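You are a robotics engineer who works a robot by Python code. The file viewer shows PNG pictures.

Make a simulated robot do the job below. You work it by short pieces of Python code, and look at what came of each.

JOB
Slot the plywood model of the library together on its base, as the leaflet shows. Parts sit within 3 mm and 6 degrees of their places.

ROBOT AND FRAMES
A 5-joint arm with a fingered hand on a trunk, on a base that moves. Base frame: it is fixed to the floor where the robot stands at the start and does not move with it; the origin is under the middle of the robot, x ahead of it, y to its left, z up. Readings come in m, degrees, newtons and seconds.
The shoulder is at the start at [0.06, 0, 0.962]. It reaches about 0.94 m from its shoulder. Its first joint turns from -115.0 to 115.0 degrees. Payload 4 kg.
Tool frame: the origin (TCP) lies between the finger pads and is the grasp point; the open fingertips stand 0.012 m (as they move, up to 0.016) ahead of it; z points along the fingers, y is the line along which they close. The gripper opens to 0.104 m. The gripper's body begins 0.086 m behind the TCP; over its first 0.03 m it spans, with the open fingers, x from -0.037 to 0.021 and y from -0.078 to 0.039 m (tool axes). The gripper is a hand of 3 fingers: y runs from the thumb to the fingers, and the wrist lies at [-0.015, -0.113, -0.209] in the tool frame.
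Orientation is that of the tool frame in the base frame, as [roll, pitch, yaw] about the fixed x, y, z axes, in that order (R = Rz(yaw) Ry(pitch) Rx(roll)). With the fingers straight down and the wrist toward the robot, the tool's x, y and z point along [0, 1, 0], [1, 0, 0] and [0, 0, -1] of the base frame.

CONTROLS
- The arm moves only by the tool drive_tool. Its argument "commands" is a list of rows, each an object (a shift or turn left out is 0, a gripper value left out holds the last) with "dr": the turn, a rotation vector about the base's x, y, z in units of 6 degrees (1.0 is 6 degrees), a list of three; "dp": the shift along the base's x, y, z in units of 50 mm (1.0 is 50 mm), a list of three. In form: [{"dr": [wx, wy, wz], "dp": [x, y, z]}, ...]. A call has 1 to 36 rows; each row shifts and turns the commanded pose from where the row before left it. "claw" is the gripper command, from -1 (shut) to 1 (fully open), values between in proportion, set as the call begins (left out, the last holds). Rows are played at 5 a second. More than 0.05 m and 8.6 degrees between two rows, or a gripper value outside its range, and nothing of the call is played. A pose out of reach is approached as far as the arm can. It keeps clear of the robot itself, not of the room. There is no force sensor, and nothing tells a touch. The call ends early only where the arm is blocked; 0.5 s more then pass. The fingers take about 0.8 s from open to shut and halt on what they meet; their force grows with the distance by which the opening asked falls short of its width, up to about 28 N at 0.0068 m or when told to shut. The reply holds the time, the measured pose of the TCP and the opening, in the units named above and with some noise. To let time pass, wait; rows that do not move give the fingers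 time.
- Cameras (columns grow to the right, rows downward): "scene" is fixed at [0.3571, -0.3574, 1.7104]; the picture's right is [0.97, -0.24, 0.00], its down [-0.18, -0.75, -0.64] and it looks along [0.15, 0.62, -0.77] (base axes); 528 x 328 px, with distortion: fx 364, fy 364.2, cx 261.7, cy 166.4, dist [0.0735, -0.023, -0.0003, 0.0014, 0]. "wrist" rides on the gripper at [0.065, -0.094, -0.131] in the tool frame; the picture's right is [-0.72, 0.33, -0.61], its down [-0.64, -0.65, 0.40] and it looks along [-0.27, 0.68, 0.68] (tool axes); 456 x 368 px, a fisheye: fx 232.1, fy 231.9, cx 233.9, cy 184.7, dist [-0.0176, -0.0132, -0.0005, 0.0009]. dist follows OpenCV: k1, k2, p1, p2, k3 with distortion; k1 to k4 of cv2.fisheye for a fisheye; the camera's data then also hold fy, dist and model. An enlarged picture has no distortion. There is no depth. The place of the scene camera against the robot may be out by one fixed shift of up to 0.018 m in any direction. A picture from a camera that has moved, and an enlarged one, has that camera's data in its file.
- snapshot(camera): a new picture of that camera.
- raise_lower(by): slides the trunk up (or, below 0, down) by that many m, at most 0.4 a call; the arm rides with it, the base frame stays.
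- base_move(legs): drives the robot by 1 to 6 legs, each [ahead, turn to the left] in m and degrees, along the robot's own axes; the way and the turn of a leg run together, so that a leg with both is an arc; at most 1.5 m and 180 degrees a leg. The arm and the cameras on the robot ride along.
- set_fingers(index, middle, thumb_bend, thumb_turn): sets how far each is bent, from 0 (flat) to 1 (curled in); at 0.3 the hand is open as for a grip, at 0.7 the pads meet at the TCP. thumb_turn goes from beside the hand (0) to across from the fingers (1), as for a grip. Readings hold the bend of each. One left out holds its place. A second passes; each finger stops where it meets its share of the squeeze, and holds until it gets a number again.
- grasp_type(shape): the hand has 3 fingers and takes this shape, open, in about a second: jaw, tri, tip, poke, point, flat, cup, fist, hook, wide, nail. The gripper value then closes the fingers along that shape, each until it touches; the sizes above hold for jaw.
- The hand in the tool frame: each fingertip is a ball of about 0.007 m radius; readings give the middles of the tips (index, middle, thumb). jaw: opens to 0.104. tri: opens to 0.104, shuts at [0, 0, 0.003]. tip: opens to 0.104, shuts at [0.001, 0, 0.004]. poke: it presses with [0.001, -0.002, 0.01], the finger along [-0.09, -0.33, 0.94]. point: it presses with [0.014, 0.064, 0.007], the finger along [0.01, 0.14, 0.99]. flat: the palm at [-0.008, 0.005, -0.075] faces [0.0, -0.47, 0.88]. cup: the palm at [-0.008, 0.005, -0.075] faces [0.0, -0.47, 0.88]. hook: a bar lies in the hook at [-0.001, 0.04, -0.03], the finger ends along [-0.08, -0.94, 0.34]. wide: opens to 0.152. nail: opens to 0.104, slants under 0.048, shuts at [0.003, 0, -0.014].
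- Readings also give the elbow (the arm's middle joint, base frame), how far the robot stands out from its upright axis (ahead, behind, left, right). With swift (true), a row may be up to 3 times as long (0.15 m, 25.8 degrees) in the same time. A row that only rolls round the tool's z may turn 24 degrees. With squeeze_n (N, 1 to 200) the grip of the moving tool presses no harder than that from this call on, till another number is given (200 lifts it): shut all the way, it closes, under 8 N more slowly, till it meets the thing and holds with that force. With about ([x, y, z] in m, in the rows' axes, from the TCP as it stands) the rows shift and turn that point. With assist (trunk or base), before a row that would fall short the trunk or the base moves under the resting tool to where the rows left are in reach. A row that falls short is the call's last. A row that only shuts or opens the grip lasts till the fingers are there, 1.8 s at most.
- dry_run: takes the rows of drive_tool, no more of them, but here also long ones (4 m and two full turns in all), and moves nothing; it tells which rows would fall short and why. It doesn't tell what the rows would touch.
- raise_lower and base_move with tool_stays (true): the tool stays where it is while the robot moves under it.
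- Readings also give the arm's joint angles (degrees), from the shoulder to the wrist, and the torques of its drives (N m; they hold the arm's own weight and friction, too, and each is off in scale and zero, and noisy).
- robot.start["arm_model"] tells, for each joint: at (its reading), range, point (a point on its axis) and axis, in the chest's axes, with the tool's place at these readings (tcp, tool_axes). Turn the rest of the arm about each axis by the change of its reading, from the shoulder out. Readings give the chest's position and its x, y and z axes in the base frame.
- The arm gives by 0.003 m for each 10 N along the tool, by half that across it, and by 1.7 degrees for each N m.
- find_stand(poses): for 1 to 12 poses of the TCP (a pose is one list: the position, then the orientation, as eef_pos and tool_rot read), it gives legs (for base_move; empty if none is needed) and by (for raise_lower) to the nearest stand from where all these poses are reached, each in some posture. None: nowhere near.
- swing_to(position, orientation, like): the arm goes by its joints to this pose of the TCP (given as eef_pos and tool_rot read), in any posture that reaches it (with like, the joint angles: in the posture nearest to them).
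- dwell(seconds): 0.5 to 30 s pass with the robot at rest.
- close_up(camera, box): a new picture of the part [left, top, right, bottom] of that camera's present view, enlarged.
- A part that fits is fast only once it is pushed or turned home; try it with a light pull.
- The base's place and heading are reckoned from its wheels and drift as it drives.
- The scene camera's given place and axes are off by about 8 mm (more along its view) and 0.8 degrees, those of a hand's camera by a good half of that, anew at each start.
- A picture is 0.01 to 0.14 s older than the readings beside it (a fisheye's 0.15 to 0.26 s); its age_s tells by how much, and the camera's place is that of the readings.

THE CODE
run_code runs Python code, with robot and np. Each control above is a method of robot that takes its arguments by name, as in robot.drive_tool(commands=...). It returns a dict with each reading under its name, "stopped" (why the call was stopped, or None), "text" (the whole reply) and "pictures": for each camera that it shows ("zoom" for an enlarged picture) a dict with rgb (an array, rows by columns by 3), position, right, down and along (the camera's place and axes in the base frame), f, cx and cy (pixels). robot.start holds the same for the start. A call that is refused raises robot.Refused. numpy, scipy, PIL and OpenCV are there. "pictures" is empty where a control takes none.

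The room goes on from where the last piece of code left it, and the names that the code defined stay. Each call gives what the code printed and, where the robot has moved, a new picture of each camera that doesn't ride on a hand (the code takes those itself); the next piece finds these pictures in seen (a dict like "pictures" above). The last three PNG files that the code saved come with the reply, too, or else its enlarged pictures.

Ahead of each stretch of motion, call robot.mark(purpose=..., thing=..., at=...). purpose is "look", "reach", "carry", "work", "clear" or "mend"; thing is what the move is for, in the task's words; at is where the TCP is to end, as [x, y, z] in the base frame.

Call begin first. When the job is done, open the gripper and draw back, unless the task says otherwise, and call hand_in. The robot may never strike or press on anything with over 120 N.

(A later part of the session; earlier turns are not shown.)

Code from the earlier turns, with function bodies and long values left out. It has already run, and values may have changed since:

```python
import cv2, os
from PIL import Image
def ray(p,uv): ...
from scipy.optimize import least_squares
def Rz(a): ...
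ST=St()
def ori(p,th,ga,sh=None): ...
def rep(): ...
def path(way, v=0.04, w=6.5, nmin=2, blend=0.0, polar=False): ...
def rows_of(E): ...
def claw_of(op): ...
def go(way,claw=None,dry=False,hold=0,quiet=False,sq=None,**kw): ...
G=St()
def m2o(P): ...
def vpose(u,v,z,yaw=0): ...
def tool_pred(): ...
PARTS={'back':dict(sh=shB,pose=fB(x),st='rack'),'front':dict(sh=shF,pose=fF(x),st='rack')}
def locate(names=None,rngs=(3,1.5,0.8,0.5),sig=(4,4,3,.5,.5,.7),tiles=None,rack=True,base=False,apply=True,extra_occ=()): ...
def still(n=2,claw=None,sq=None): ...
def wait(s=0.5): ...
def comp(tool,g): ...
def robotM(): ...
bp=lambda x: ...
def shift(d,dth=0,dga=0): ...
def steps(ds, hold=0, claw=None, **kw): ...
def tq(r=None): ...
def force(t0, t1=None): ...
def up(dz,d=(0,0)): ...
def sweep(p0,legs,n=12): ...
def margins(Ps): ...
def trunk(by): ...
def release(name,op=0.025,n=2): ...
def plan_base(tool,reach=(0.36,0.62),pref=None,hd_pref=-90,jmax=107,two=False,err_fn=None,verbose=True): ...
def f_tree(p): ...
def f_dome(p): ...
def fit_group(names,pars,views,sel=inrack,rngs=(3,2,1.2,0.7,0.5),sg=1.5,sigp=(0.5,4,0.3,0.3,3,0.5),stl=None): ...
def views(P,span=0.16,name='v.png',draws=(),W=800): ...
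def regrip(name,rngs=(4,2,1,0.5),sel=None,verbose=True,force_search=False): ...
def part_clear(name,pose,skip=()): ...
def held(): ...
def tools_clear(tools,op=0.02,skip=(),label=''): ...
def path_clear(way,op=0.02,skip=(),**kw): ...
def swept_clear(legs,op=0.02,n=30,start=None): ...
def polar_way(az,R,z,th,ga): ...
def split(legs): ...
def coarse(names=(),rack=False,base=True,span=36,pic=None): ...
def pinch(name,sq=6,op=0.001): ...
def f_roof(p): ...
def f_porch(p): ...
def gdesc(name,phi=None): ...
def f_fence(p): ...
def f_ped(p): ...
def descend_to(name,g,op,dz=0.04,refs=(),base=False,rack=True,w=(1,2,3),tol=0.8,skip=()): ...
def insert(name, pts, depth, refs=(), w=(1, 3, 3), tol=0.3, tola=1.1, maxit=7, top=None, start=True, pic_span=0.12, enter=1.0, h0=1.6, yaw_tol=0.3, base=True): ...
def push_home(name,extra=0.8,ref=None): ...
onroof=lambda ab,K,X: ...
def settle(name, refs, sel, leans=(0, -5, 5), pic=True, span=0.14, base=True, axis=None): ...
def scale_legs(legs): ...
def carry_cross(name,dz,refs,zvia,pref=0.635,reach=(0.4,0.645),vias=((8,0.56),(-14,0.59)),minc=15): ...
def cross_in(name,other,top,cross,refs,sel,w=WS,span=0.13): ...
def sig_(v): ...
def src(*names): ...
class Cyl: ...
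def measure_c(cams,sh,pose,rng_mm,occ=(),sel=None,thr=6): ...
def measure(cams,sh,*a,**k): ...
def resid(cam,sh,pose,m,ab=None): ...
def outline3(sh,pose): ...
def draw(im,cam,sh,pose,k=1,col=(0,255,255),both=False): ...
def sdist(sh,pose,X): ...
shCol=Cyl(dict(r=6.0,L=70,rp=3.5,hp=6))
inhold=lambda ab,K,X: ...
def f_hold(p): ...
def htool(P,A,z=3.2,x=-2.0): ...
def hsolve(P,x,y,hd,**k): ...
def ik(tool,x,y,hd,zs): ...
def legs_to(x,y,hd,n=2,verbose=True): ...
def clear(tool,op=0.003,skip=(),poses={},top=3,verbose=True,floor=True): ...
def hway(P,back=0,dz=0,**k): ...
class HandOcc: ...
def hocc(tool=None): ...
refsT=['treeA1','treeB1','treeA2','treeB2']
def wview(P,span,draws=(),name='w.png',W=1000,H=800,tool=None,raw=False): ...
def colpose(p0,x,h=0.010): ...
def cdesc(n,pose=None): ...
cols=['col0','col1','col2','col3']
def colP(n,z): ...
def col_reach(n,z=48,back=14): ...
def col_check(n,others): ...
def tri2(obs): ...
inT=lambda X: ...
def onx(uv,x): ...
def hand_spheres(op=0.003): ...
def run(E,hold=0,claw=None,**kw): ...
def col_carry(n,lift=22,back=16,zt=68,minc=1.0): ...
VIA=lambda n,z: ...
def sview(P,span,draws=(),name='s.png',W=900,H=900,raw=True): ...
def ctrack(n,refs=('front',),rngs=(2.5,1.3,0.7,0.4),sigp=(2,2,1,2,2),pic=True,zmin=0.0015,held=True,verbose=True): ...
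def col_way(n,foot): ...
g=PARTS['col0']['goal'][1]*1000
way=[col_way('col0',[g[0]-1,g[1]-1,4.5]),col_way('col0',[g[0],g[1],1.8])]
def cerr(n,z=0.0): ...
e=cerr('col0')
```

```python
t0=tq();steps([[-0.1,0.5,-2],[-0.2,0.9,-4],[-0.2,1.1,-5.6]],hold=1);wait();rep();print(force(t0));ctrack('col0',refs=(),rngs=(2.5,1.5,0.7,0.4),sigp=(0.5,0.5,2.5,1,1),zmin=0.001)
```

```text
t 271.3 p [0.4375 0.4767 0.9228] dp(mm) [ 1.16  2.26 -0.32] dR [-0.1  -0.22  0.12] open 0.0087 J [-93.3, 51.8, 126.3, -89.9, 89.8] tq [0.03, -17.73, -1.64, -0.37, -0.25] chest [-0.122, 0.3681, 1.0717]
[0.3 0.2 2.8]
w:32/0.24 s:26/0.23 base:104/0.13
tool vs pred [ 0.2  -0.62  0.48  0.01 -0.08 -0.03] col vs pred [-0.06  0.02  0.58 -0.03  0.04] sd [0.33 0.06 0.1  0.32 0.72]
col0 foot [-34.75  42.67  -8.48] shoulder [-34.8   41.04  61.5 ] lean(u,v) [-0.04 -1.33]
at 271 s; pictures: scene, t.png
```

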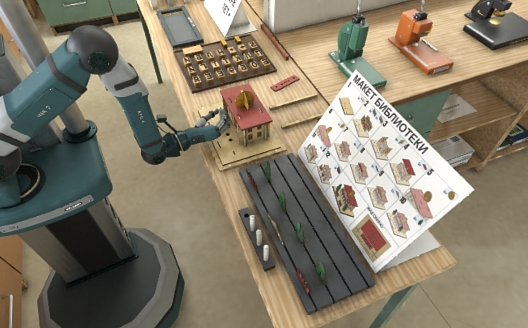

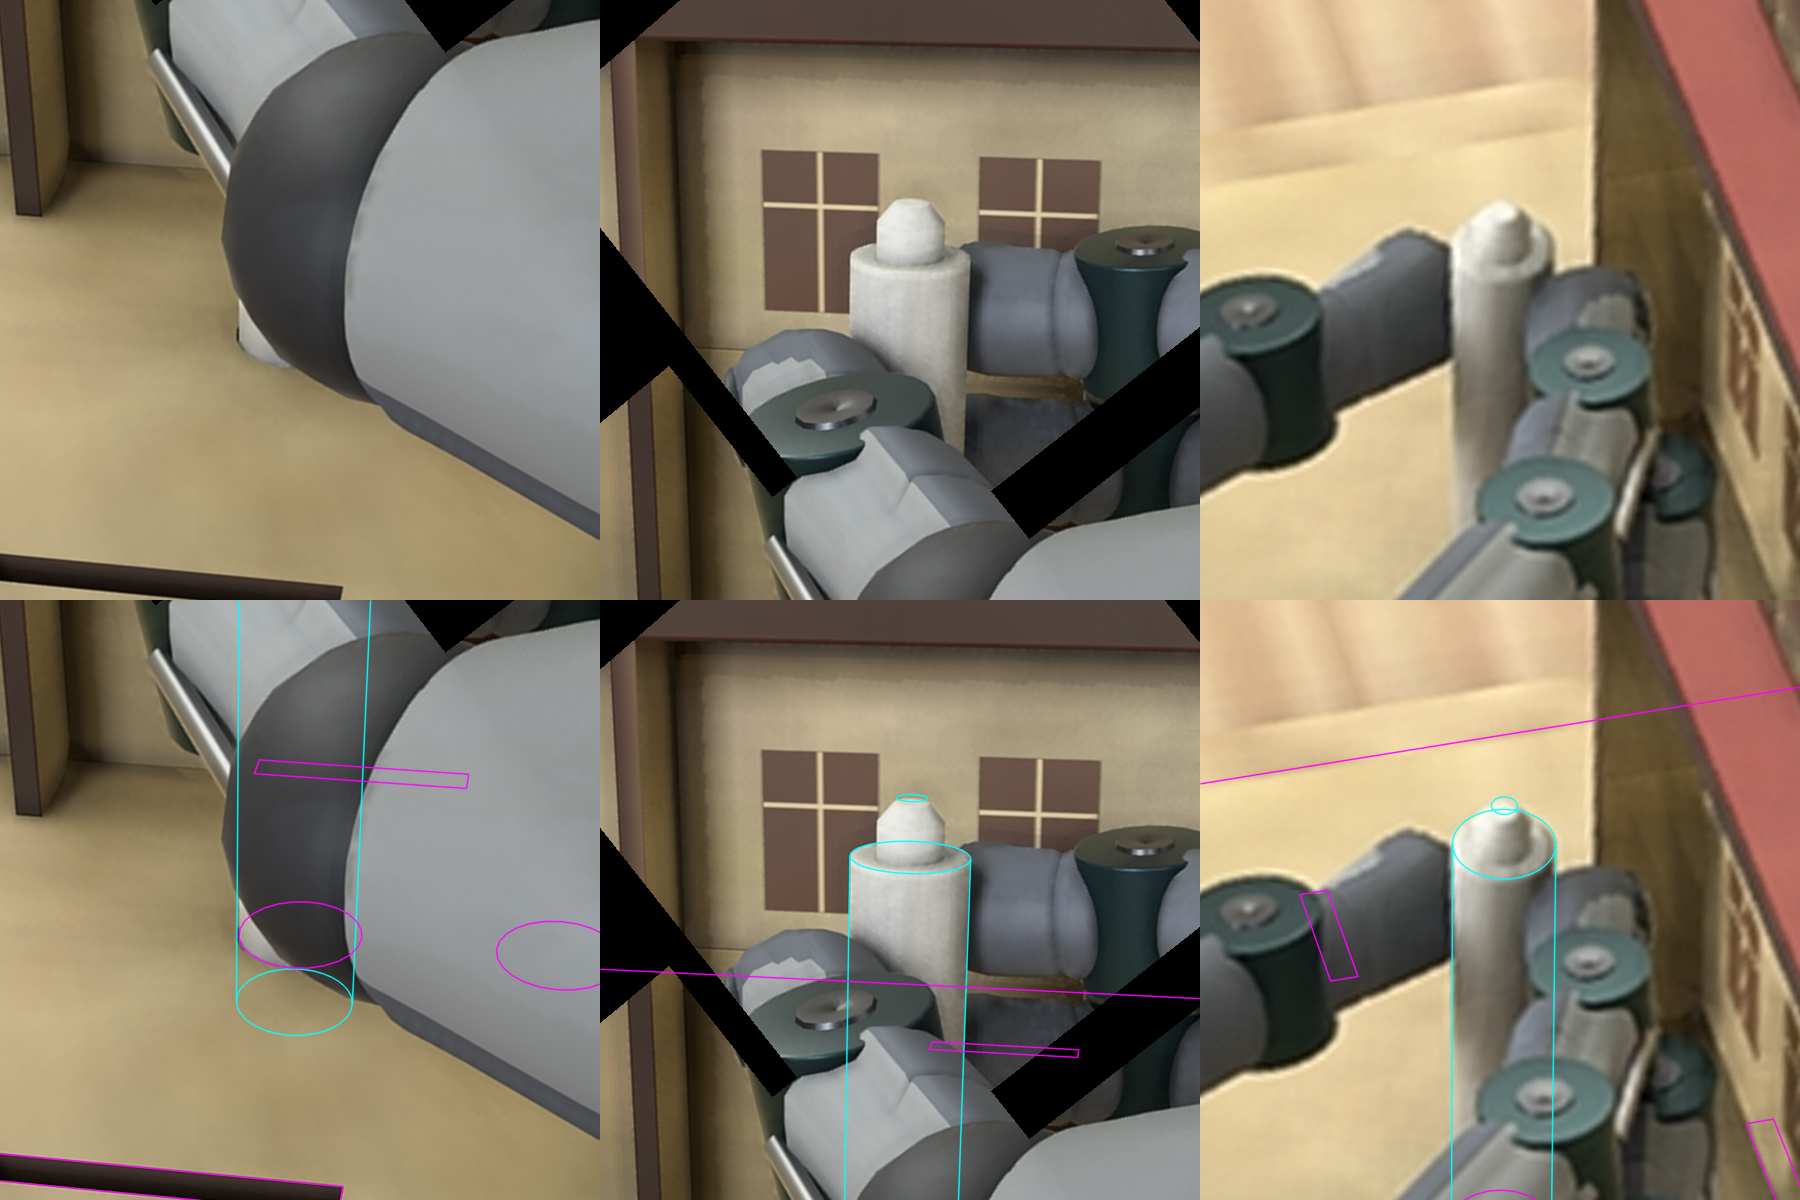

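```python
def col_leave(n,op=0.019):
    P=PARTS[n];T=tool_pred();robot.mark(purpose='clear',thing='column',at=[float(a) for a in m2o(T[1]-T[0][:,2]*0.03)]);still(2,claw=claw_of(op));P['st']='placed';wait()
    ctrack(n,refs=(),rngs=(1.5,0.7,0.4),sigp=(0.3,0.3,1.5,1.5,1.5),zmin=0.001,held=False,pic=False)
def col_next(n,op=0.02,z=49.5):
    T=tool_pred();P=colP(n,z);robot.mark(purpose='reach',thing='column',at=[float(a) for a in m2o(P/1000)])
    b=lambda d:shift(-T[0][:,2]*d)
    way=[b(26),hway((-88,T[1][1]*1000-80,54)),hway((-122,-280,54)),hway((-122,P[1]+15,z+2)),hway(P,back=20,z=3.4)]
    if path_clear(way,op,blend=0.02)<1.5:raise RuntimeError('too close')
    p0=ST.p.copy();E1=np.array([np.r_[b(d)[0],ST.th,ST.ga] for d in(4,11)]);ST.p=E1[-1,:3];E2=path(way,v=0.035,blend=0.02);ST.p=p0
    run(np.vstack([E1,E2]),claw=claw_of(op));wait()
    oth=[m for m in cols if PARTS[m]['st']=='rack']
    locate(refsT+oth,rngs=(4,2.5,1.3,0.6),sig=(4,4,3,.5,.5,.7),rack=False,extra_occ=hocc())
for n,v in (('col3',16),('col2',-16),('col1',-42)):PARTS[n]['goal']=vpose(-35,v,-8.5)
PARTS['col0']['goal']=vpose(-35,42,-8.5)
col_leave('col0');col_next('col3');cw=wview((-89,-450,35),130,draws=['col3','treeB2','treeA2','fence2'],raw=True);c=sview((-60,-100,30),330,cols,raw=False)
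```

```text
w:29/0.36 s:24/1.00 base:102/0.15
tool vs pred [ 0.16  0.05 -0.56 -0.    0.02  0.04] col vs pred [ 0.02 -0.05  0.24 -0.74 -0.74] sd [0.29 0.26 0.28 0.3  0.42]
col0 foot [-34.67  42.56  -8.24] shoulder [-35.62  41.83  61.75] lean(u,v) [-0.78 -0.59]
   arm path hand clearance (4.1, [-41.0, 37.0, 48.0]) part None largest u -41
would fall short: row 11, 12, 13, 16, 19 (row 11: the arm would meet the robot's body; short by 0.031 m and 4.0 degrees; another posture of the arm reaches the last pose; with assist the robot looks for a place from which the rows are in reach)
fingertips at the last pose, as now bent (base frame): [[0.414, -0.039, 0.93], [0.414, -0.04, 0.913], [0.412, -0.006, 0.924]]
Traceback (most recent call last):
  File "code117", line 15, in <module>
    col_leave('col0');col_next('col3');cw=wview((-89,-450,35),130,draws=['col3','treeB2','treeA2','fence2'],raw=True);c=sview((-60,-100,30),330,cols,raw=False)
                      ~~~~~~~~^^^^^^^^
  File "code117", line 10, in col_next
    run(np.vstack([E1,E2]),claw=claw_of(op));wait()
    ~~~^^^^^^^^^^^^^^^^^^^^^^^^^^^^^^^^^^^^^
  File "code110", line 11, in run
    if 'every row is in reach' not in d['text']:print(d['text']);raise RuntimeError('not in reach')
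                                                                 ^^^^^^^^^^^^^^^^^^^^^^^^^^^^^^^^^^
RuntimeError: not in reach
at 273 s; pictures: scene, 2275_zoom.png, 2276_zoom.png, 2277_zoom.png
```

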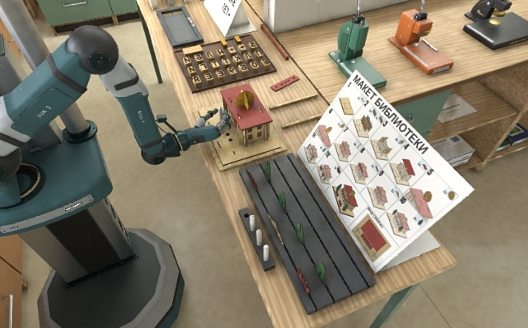

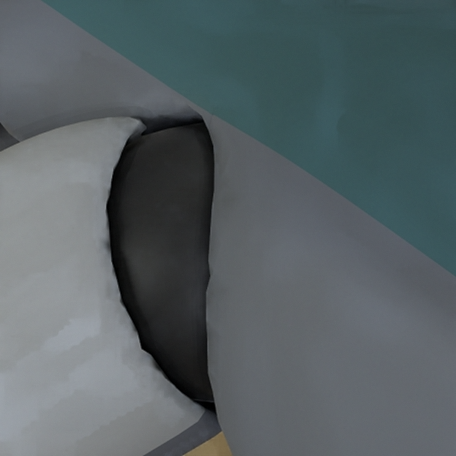

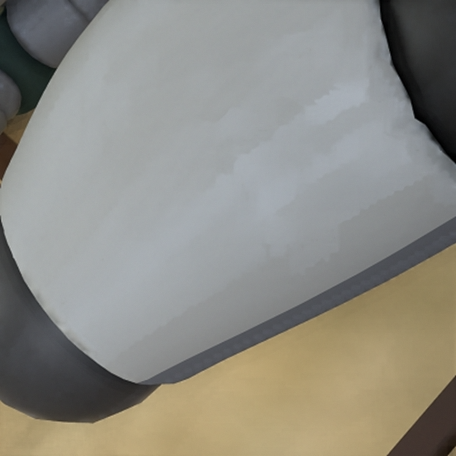

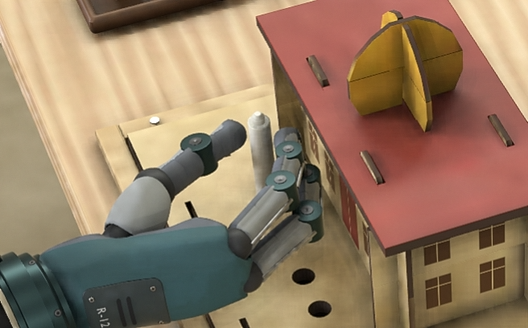

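```python
def ok_at(w):
    rows,_,_=rows_of(np.array([np.r_[w[0],w[1],w[2]]]));return 'every row is in reach' in robot.dry_run(commands=rows)['text']
for z in(52,72,100,130):
    o=[]
    for v in(-460,-410,-370,-330,-280,-220,-160,-100,-40):
        lo,hi=-170,-60
        for _ in range(5):
            m=(lo+hi)/2
            if ok_at(hway((m,v,z))):hi=m
            else:lo=m
        o.append((v,round(hi)))
    print(z,o)
```

```text
52 [(-460, -60), (-410, -167), (-370, -156), (-330, -139), (-280, -125), (-220, -115), (-160, -112), (-100, -112), (-40, -115)]
72 [(-460, -60), (-410, -167), (-370, -156), (-330, -139), (-280, -125), (-220, -115), (-160, -112), (-100, -112), (-40, -115)]
100 [(-460, -60), (-410, -167), (-370, -156), (-330, -139), (-280, -125), (-220, -115), (-160, -112), (-100, -112), (-40, -115)]
130 [(-460, -60), (-410, -167), (-370, -156), (-330, -139), (-280, -125), (-220, -118), (-160, -115), (-100, -105), (-40, -105)]
at 273 s; pictures: scene
```

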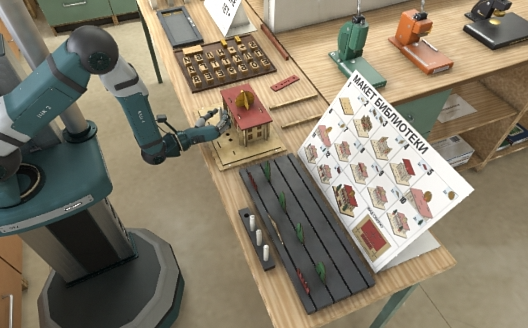

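```python
def col_next(n,op=0.02,z=49.5):
    T=tool_pred();P=colP(n,z);robot.mark(purpose='reach',thing='column',at=[float(a) for a in m2o(P/1000)])
    b=lambda d:shift(-T[0][:,2]*d)
    way=[b(26),hway((-76,min(-60,T[1][1]*1000-80),54)),hway((-88,-200,54)),hway((-116,-315,54))]+([hway((-118,P[1]+25,z+2))] if P[1]<-400 else [])+[hway(P,back=22,z=3.4)]
    if path_clear(way,op,blend=0.02)<1.5:raise RuntimeError('too close')
    p0=ST.p.copy();E1=np.array([np.r_[b(d)[0],ST.th,ST.ga] for d in(4,11)]);ST.p=E1[-1,:3];E2=path(way,v=0.035,blend=0.02);ST.p=p0
    run(np.vstack([E1,E2]),claw=claw_of(op) if abs(op-ST.r['opening'])>0.004 else None);wait()
    oth=[m for m in cols if PARTS[m]['st']=='rack']
    locate(refsT+oth,rngs=(4,2.5,1.3,0.6),sig=(4,4,3,.5,.5,.7),rack=False,extra_occ=hocc())
print(ST.r['opening']);col_next('col3');cw=wview((-89,-450,35),130,draws=['col3','treeB2','treeA2','fence2'],raw=True);c=sview((-60,-100,30),330,cols,raw=False)
```

```text
0.0186
   arm path hand clearance (4.1, [-41.0, 37.0, 48.0]) part None largest u -41
t 277.0 p [ 0.4094 -0.0252  0.9232] dp(mm) [ 2.29  0.63 -3.74] dR [-0.5  -0.32  0.23] open 0.0186 J [-43.9, 51.9, 119.1, -81.5, 89.7] tq [0.29, -20.13, -3.3, -0.92, -0.22] chest [-0.1219, 0.368, 1.0717]
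treeA1:0/0.00 treeB1:147/0.29 treeA2:202/0.47 treeB2:116/0.46 col1:84/0.16 col2:84/0.08 col3:28/0.17
tool moved vs prediction [-3.1  -1.82  0.83 -0.23  0.26 -0.2 ] sd [0.05 0.02 0.04 0.02 0.03 0.01] 
 tool in M [-117.7  -456.72   52.33] rot [ 66.57 -72.74 -72.76]
at 278 s; pictures: scene, w.png, s.png
```

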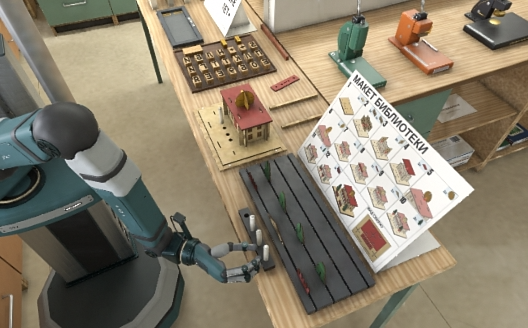

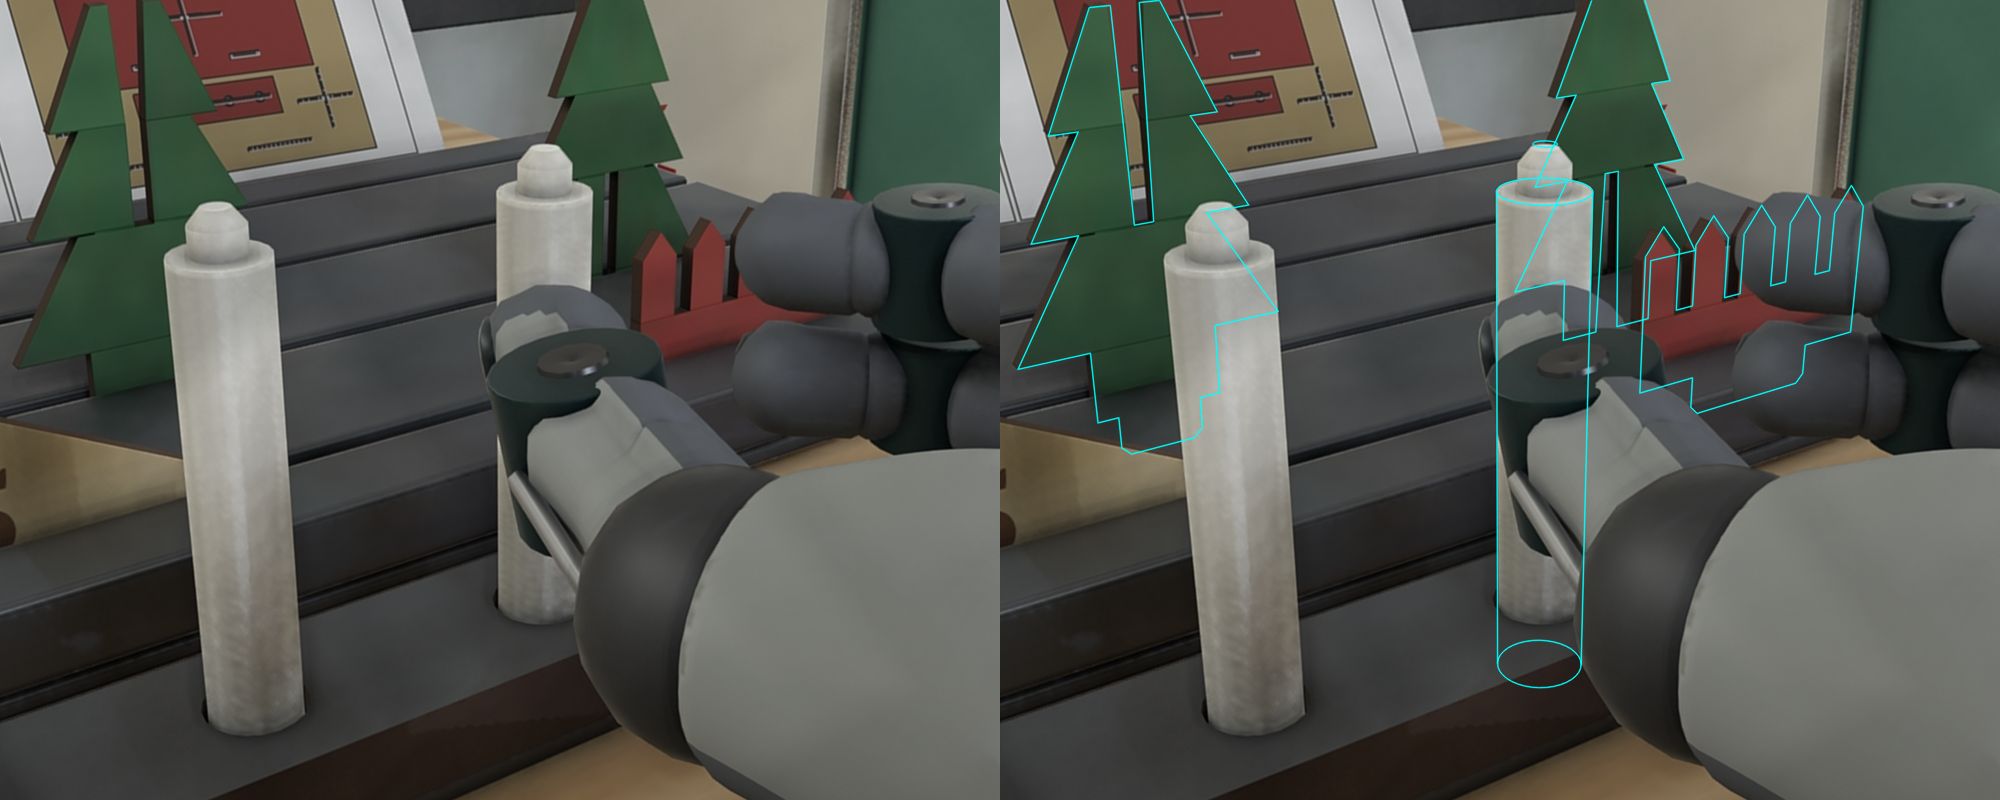

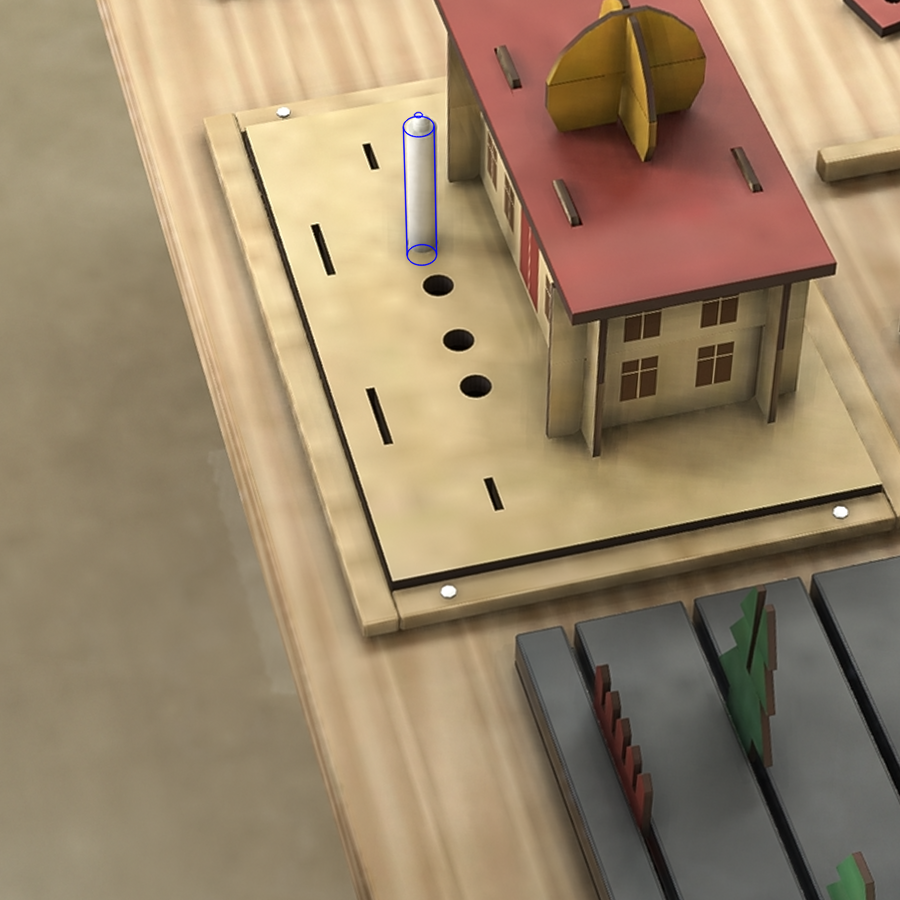

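```python
def col_pick(n,z=49.5):
    P=colP(n,z);A,T=hsolve(P,*robotM());P=P-T[0][:,1]*0.6
    way=[hway(P,back=13,z=3.4),hway(P,z=3.4)]
    if path_clear(way,0.019,skip=[n],blend=0.006)<2:raise RuntimeError('too close')
    go(way,v=0.014,blend=0.006,quiet=True);wait()
    tool,q=col_check(n,[m for m in cols if PARTS[m]['st']=='rack' and m!=n]);d=q*1000-[-2,0.6,3.4];d[0]=0
    if np.abs(d).max()>4:raise RuntimeError('far off')
    if abs(d[1])>1.6 or abs(d[2])>1.5:steps([tool[0]@d]);print('corrected',d)
    pinch(n,sq=6,op=0.006)
    if ST.r['opening']<0.008:raise RuntimeError('missed')
def col_carry(n,lift=20,back=14,zt=66,minc=1.0):
    g=PARTS[n]['goal'][1]*1000;robot.mark(purpose='carry',thing='column',at=[float(a) for a in m2o([g[0]/1000,g[1]/1000,0.049])])
    z0=tool_pred()[1][2]*1000-2+lift;v0=PARTS[n]['pose'][1][1]*1000
    via=[hway((-116,v0+6,z0)),hway((-116,-345,z0)),hway((-92,-240,z0))] if any(PARTS[m]['st']=='rack' for m in cols) else [hway((-90,-240,z0))]
    way=[up(lift)]+via+[hway((-78,g[1]-55,zt)),hway((g[0],g[1],zt-3),back=back,z=3.4)]
    if path_clear(way,0.0095,skip=[n],blend=0.012)<minc:raise RuntimeError('too close')
    p0=ST.p.copy();ST.p=way[0][0]-[0,0,0.002];E2=path(way[1:],v=0.033,blend=0.012);ST.p=p0
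    run(np.vstack([np.r_[ST.p+[0,0,z/1000],ST.th,ST.ga] for z in(3,8,13,lift-2)]+[E2]));wait()
    ctrack(n,refs=(),rngs=(4,2.5,1.3,0.7,0.4))
shCol.par['r']=5.93;shCol.build()
col_pick('col3');col_carry('col3')
```

```text
arm path hand clearance (8.1, [-93.0, -456.0, 51.0]) part None largest u -93
treeA1:0/0.00 treeB1:159/0.21 treeA2:201/0.47 treeB2:97/0.52 col1:84/0.33 col2:84/0.35 col3:36/0.18
tool moved vs prediction [-0.2   1.05 -0.54  0.12  0.08  0.03] sd [0.04 0.02 0.03 0.02 0.02 0.01] 
 tool in M [ -92.82 -454.65   50.96] rot [ 67.76 -71.52 -71.76]
column in tool at x=-2: [-2.    1.64  3.66] axis [-0.18 -0.07] [[0.0068, 0.0158, 0.0033], [-0.0106, 0.0173, 0.0049], [-0.0001, -0.0164, 0.0028]]
pinched 0.0092 [0.68, 0.67, 0.67, 1.0] [[0.0071, 0.0107, 0.0035], [-0.0111, 0.0127, 0.0041], [-0.0004, -0.0123, 0.0029]]
   arm path hand clearance (10.8, [-93.0, -455.0, 55.0]) part (14.2, 'col2', [-119.0, -411.0, 71.0]) largest u -48
t 285.2 p [0.434  0.44   0.9372] dp(mm) [ 2.64  1.1  -2.96] dR [ 0.02 -0.22  0.06] open 0.009 J [-89.7, 47.5, 130.8, -88.8, 90.0] tq [-0.34, -17.8, -2.8, -0.96, -0.22] chest [-0.1219, 0.3681, 1.0717]
w:30/0.24 s:35/0.51 base:111/0.14
tool vs pred [ 0.7  -0.68 -0.15  0.24 -0.11 -0.19] col vs pred [ 0.38  0.58 -0.22 -0.38  0.99] sd [0.34 0.05 0.11 0.38 0.57]
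col3 foot [-43.75   5.22   5.78] shoulder [-42.87   5.51  75.77] lean(u,v) [0.72 0.23]
at 286 s; pictures: scene, t.png
```

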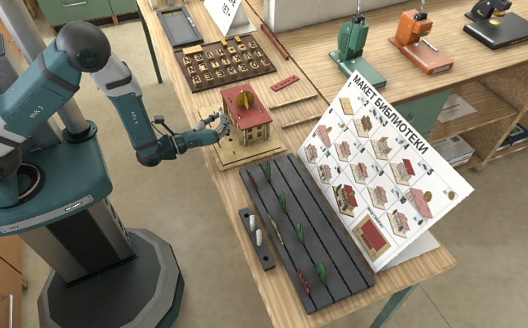

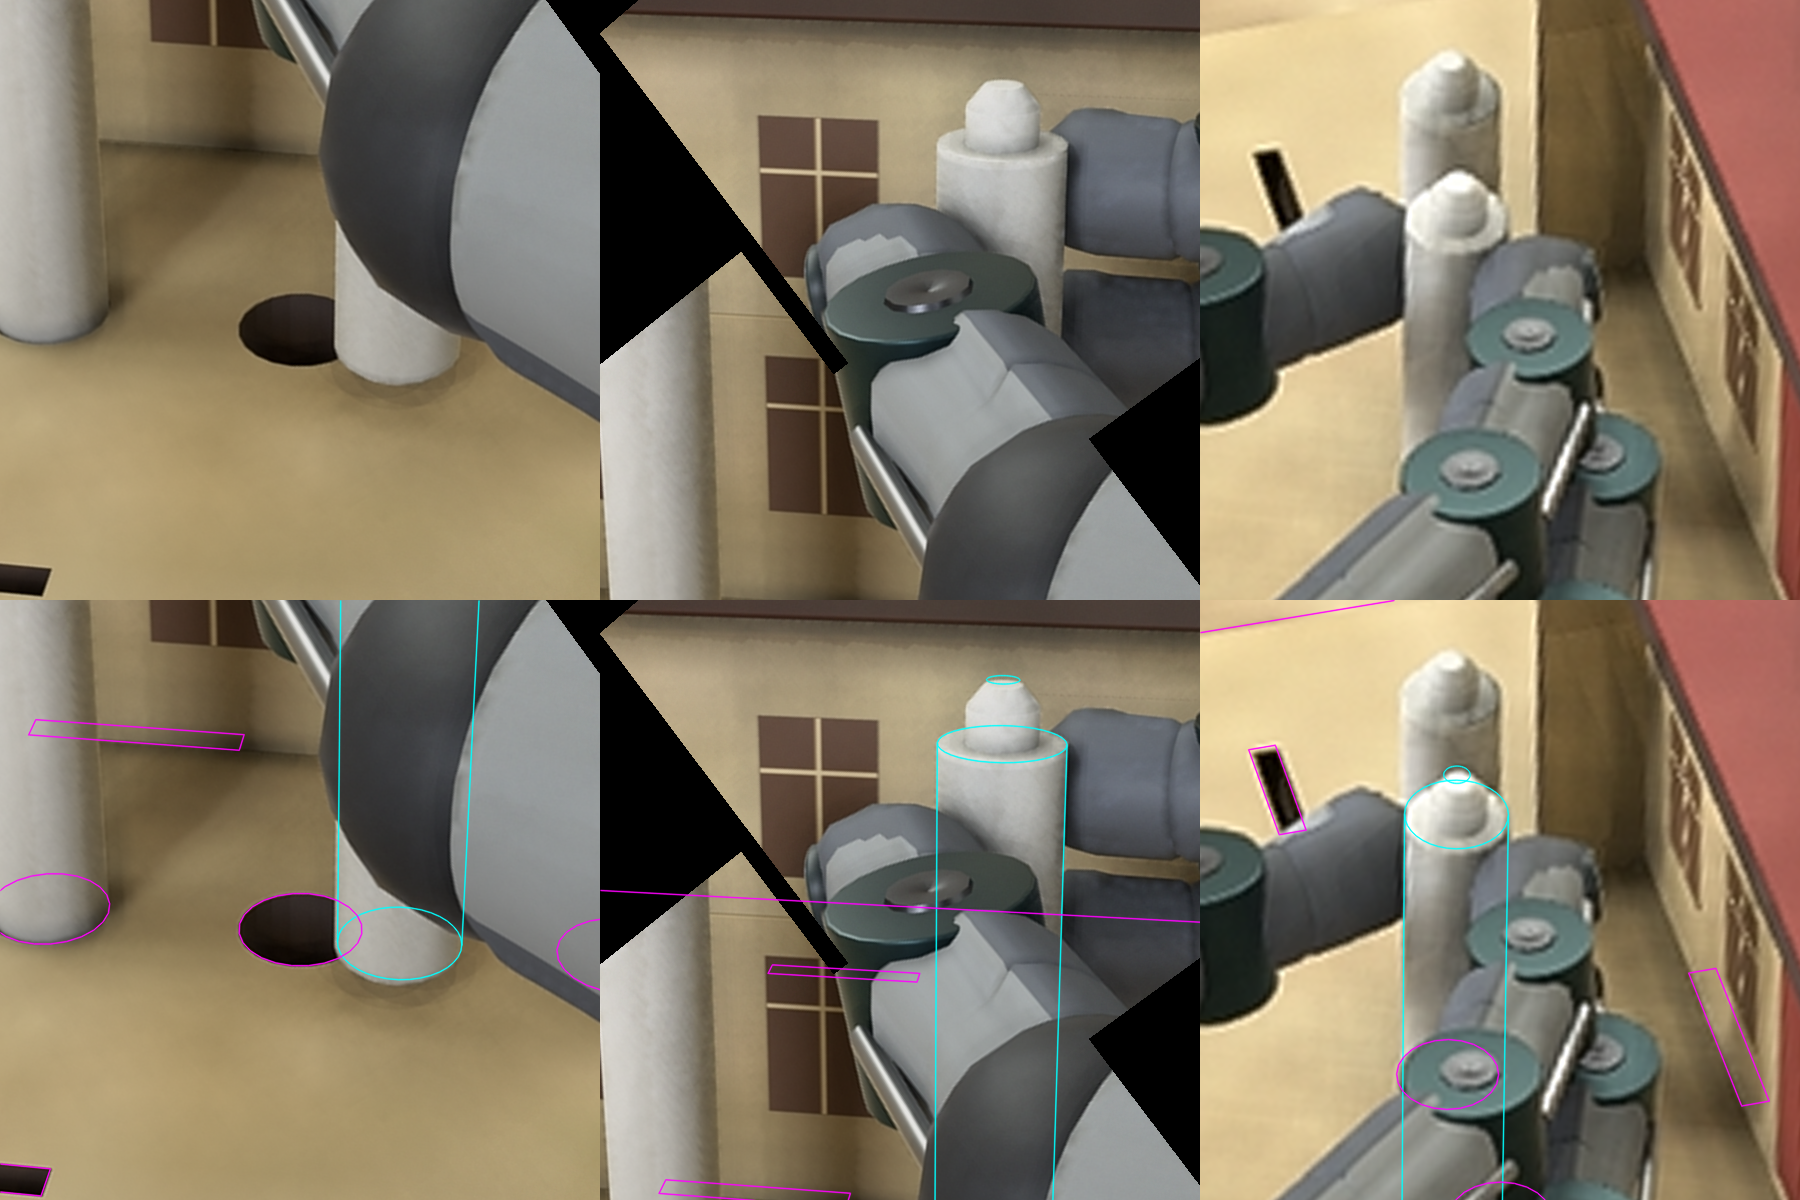

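```python
m=ST.last['terms'][0]['m'];print([(int(shCol.K[i]),round(shCol.ab[i,0]),round(shCol.ab[i,2])) for i in m['i']])
class HandOcc:
    def __init__(s,op,pad=1.5):
        Sp,nm=hand_spheres(op);k=[not n.startswith(('cam','wrist')) for n in nm];Sp=Sp.copy()
        for i,n in enumerate(nm):
            if n in('thumb2','thumb3'):Sp[i,3]=min(Sp[i,3],12.0+max(0,-57-Sp[i,2])*0.12);Sp[i,1]+=1.0
        s.Sp=Sp[k];s.pad=pad
    def blocks(s,tool,C,X):
        c=tool[1]+s.Sp[:,:3]/1000@tool[0].T-C;d=X-C;L=np.linalg.norm(d,axis=1);d=d/L[:,None];t=d@c.T
        return ((((c*c).sum(1)[None]-t*t)<((s.Sp[:,3]+s.pad)/1000)**2)&(t<L[:,None])&(t>0)).any(1)
tool=tool_pred();cw=wview((-42,10,35),110,name=None,W=900,H=900);im=cw['rgb'].copy()
uv=np.array([[x,y] for x in range(0,900,10) for y in range(0,900,10)]);X=cw['position']+ray(cw,uv)*0.3
for (x,y),b in zip(uv,HandOcc(0.009,pad=0.8).blocks(tool,cw['position'],X)):
    if b:cv2.circle(im,(int(x),int(y)),1,(255,0,0),-1)
Image.fromarray(im).save('w.png')
ctrack('col3',refs=(),rngs=(1,0.6,0.4));m=ST.last['terms'][0]['m'];print([(int(shCol.K[i]),round(shCol.ab[i,0]),round(shCol.ab[i,2])) for i in m['i']])
```

```text
[(0, 90, 52), (0, 90, 53), (0, 90, 55), (0, 90, 56), (0, 90, 58), (0, 90, 59), (0, 90, 61), (0, 90, 62), (0, 90, 64), (0, 90, 66), (0, 90, 67), (0, 90, 69), (0, -90, 64), (0, -90, 66), (0, -90, 67), (0, -90, 69), (1, 100, 70), (1, -100, 70), (1, 107, 70), (1, -107, 70), (1, 114, 70), (1, -114, 70), (1, 121, 70), (1, -121, 70), (1, 128, 70), (1, -128, 70), (1, 135, 70), (1, -135, 70), (1, 142, 70), (1, -142, 70)]
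w:38/0.20 s:34/0.44 base:119/0.10
tool vs pred [ 0.03  0.01 -0.06  0.01 -0.07  0.03] col vs pred [-0.06  0.    0.01  0.08  0.7 ] sd [0.3  0.04 0.1  0.18 0.31]
col3 foot [-44.4    5.33   5.74] shoulder [-42.75   5.51  75.72] lean(u,v) [1.34 0.15]
[(0, -90, 2), (2, -70, 0), (2, -63, 0), (2, -56, 0), (2, -49, 0), (2, -42, 0), (2, -35, 0), (2, -28, 0), (2, -21, 0), (0, 90, 52), (0, 90, 53), (0, 90, 55), (0, 90, 56), (0, 90, 58), (0, 90, 61), (0, 90, 62), (0, 90, 64), (0, 90, 66), (0, 90, 67), (0, 90, 69), (0, -90, 64), (0, -90, 66), (0, -90, 67), (0, -90, 69), (1, 100, 70), (1, -100, 70), (1, 107, 70), (1, -107, 70), (1, 114, 70), (1, -114, 70), (1, 121, 70), (1, -121, 70), (1, 128, 70), (1, -128, 70), (1, 135, 70), (1, -135, 70), (1, 142, 70), (1, -142, 70)]
at 286 s; pictures: w.png, t.png
```

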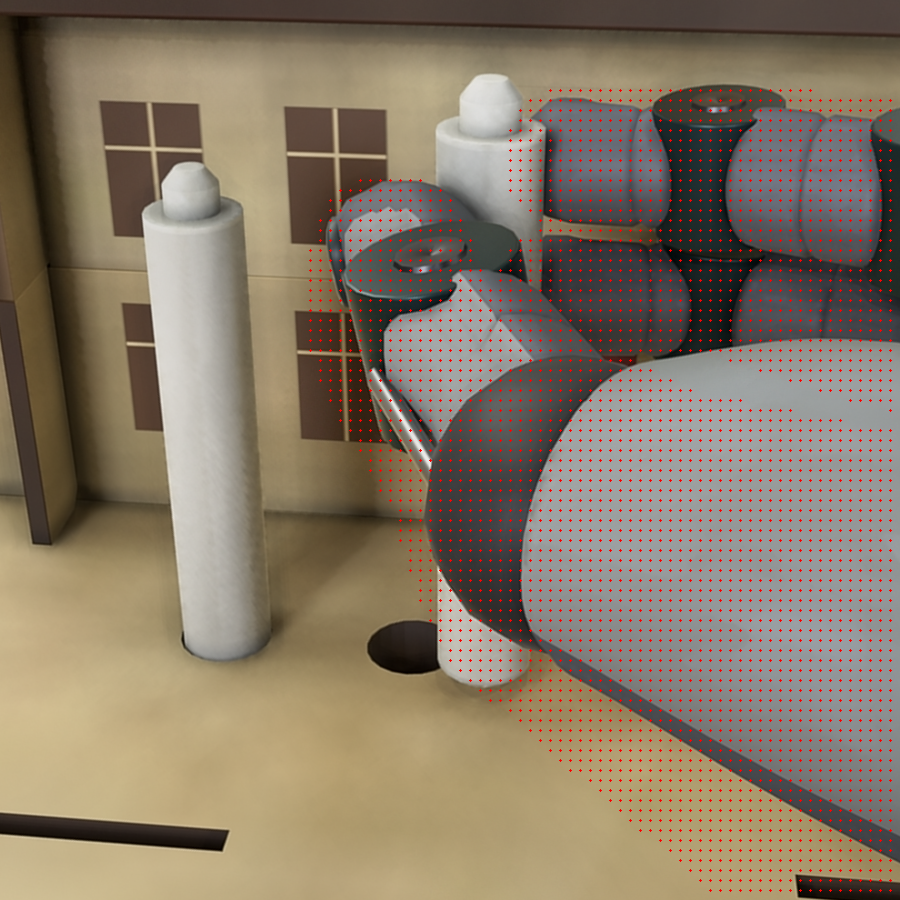

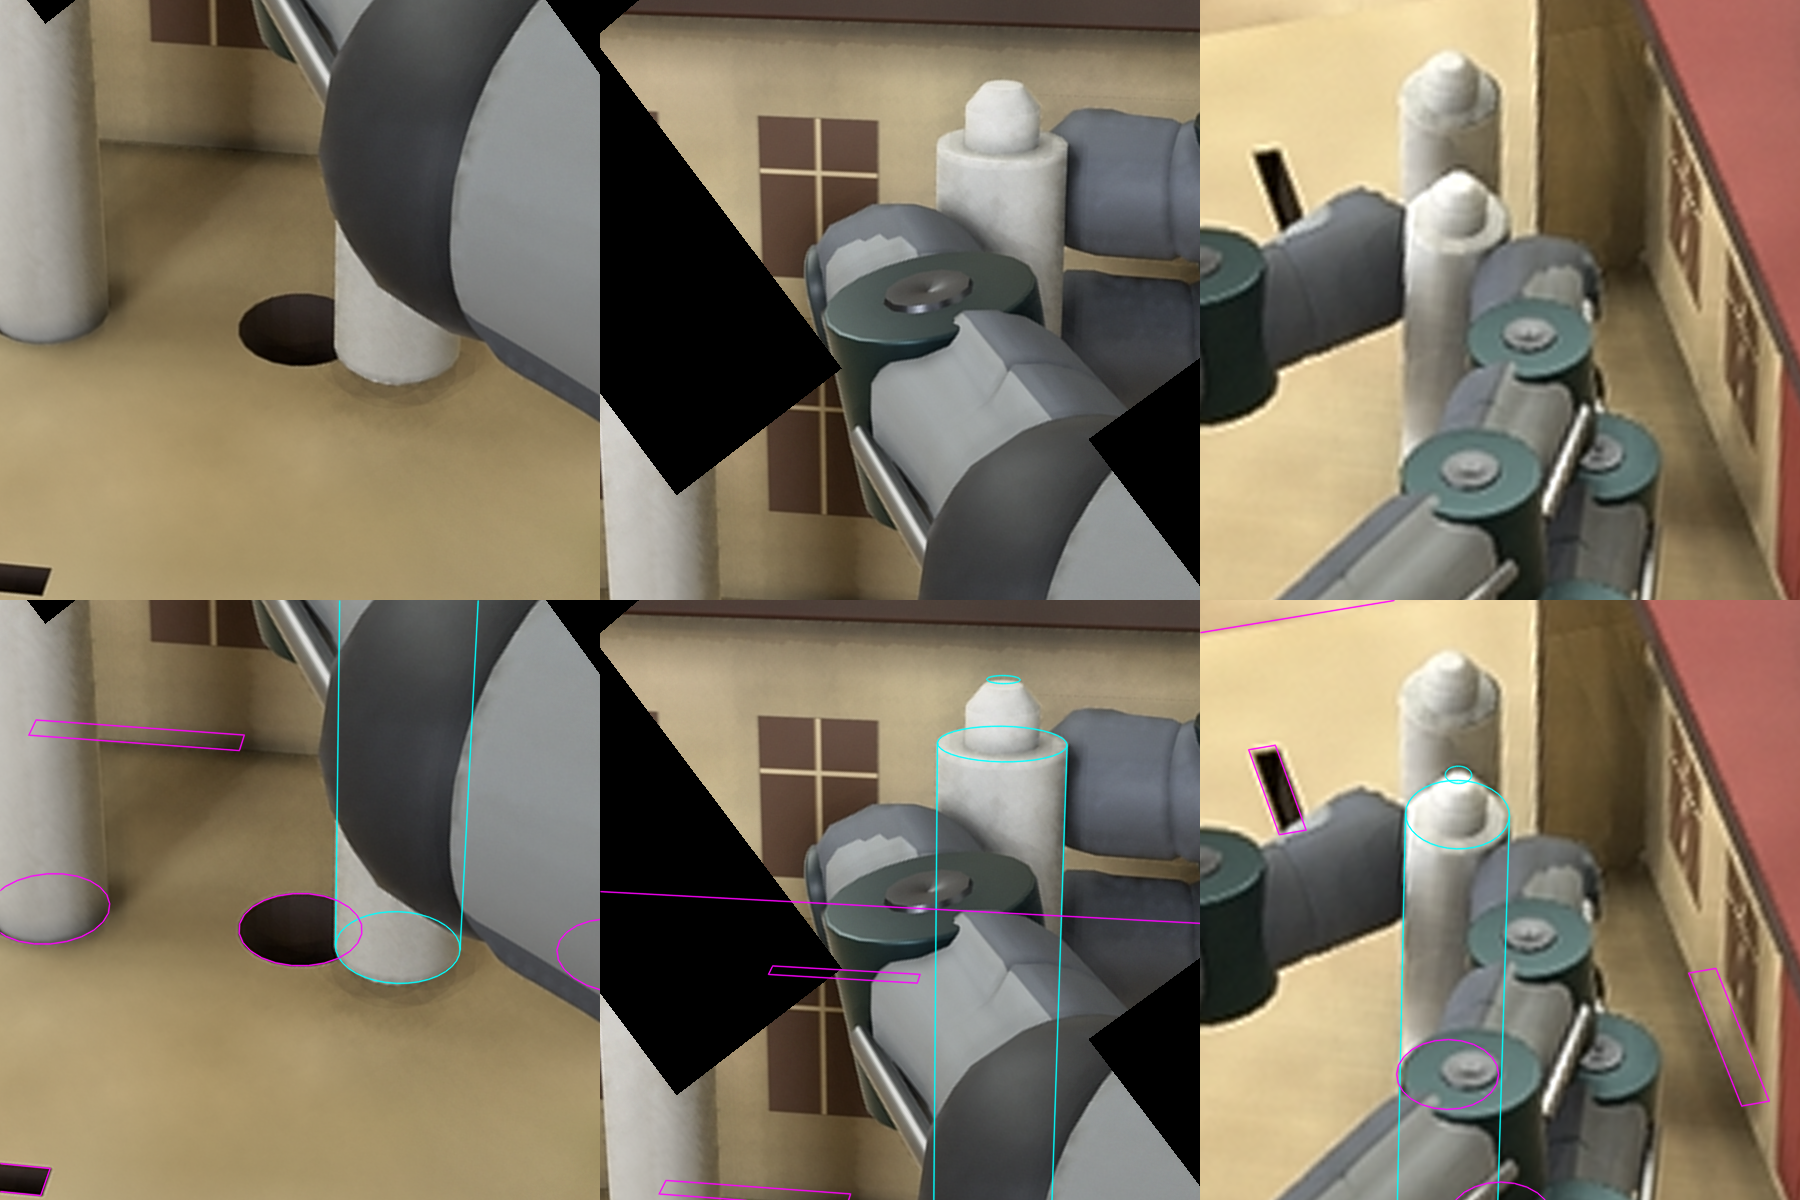

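```python
_hb=HandOcc.blocks
def _hb2(s,tool,C,X):
    x=(X-tool[1])@tool[0]*1000;wr=np.linalg.norm(C-tool[1])<0.25
    free=wr&(np.hypot(x[:,1],x[:,2]-3.4)<12)&((x[:,0]<-55)|((x[:,0]<-49)&(x[:,1]<0)&(x[:,2]>3.4)))
    return _hb(s,tool,C,X)&~free
HandOcc.blocks=_hb2
def col_in(n,maxit=5):
    g=PARTS[n]['goal'][1]*1000
    way=[col_way(n,[g[0]-1.2,g[1]-1.2,3.8]),col_way(n,[g[0]-0.5,g[1],2.2])]
    if path_clear(way,0.0095,skip=[n])<1.0:raise RuntimeError('too close')
    go(way,v=0.007,blend=0.002,quiet=True)
    for it in range(maxit):
        wait();ctrack(n,refs=(),rngs=(2,1.2,0.7,0.4),sigp=(0.7,0.7,1.0,1.2,1.2),zmin=-0.002 if it==0 or e[2]>1 and not ent else 0.001,verbose=False);e=cerr(n);print('>>',it,e.round(2));ent=False
        if e[2]<-1.5:return True
        if np.hypot(*e[:2])<0.62 and e[2]>0.1:
            c=np.r_[-0.85*e[:2],0];steps([c+[0,0,-0.65*e[2]],c+[0,0,-e[2]-1.2],c+[0,0,-e[2]-3.2]]);ent=True
        elif e[2]>0.1:steps([[-0.9*e[0],-0.9*e[1],min(0.3,1.2-e[2])]])
        else:return False
    return False
def col_home(n):
    P=PARTS[n];ax=P['pose'][0][:,1];top=(P['pose'][1]+ax*0.057-P['goal'][1])*1000;d=np.r_[-0.7*top[:2],-9.2-P['pose'][1][2]*1000];k=max(2,int(np.ceil(-d[2]/2.2)))
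    t0=tq();steps([d*(i+1)/k for i in range(k)],hold=1);print('pushed',d.round(2),'force',force(t0))
ok=col_in('col3');print(ok)
```

```text
arm path hand clearance (5.6, [-40.0, 14.0, 61.0]) part (13.9, 'col0', [-40.0, 14.0, 61.0]) largest u -40
col3 foot [-34.88  17.74   2.78] shoulder [-34.77  17.9   72.78] lean(u,v) [0.09 0.13]
>> 0 [0.12 1.74 2.78]
col3 foot [-34.71  16.26   0.17] shoulder [-35.27  16.21  70.17] lean(u,v) [-0.46 -0.04]
>> 1 [0.29 0.26 0.17]
col3 foot [-34.12  16.04  -3.78] shoulder [-34.91  15.54  66.21] lean(u,v) [-0.65 -0.4 ]
>> 2 [ 0.88  0.04 -3.78]
True
at 290 s; pictures: scene, t.png
```

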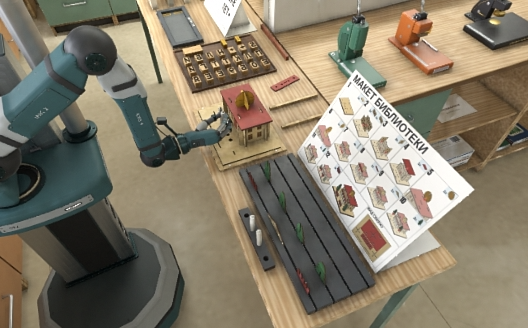

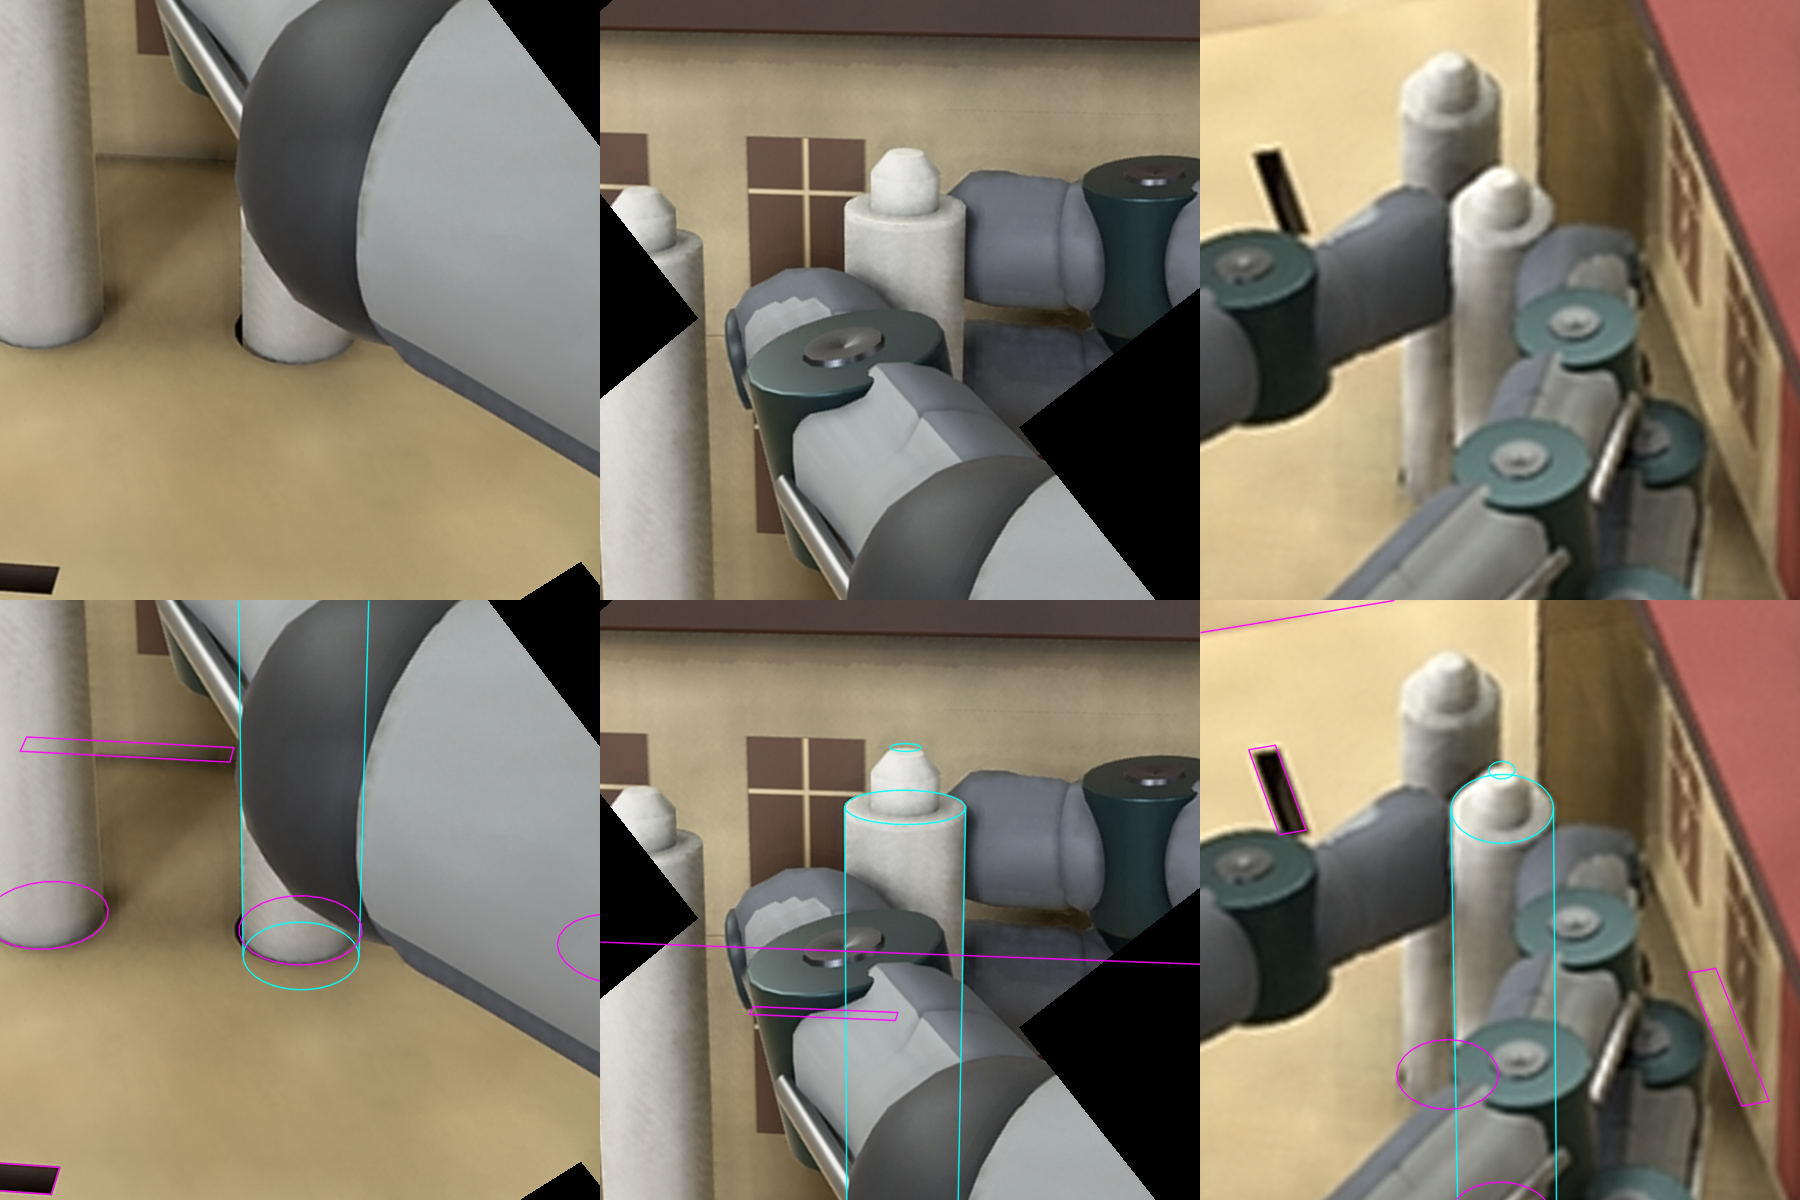

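```python
col_home('col3');col_leave('col3',op=0.018)
if PARTS['col3']['pose'][1][2]>-0.0072:raise RuntimeError('not down')
col_next('col2');col_pick('col2');col_carry('col2')
```

```text
pushed [-0.16  0.26 -5.42] force [0.8 0.3 0.6]
w:30/0.07 s:40/0.17 base:104/0.08
tool vs pred [-0.28  0.27  0.07  0.    0.12 -0.01] col vs pred [-0.14  0.06 -0.42 -0.24  0.2 ] sd [0.24 0.23 0.31 0.25 0.35]
col3 foot [-34.28  16.08  -4.2 ] shoulder [-34.82  15.87  65.8 ] lean(u,v) [-0.44 -0.17]
Traceback (most recent call last):
  File "code123", line 2, in <module>
    if PARTS['col3']['pose'][1][2]>-0.0072:raise RuntimeError('not down')
                                           ^^^^^^^^^^^^^^^^^^^^^^^^^^^^^^
RuntimeError: not down
at 293 s; pictures: scene, 2577_zoom.png, 2578_zoom.png, 2579_zoom.png
```

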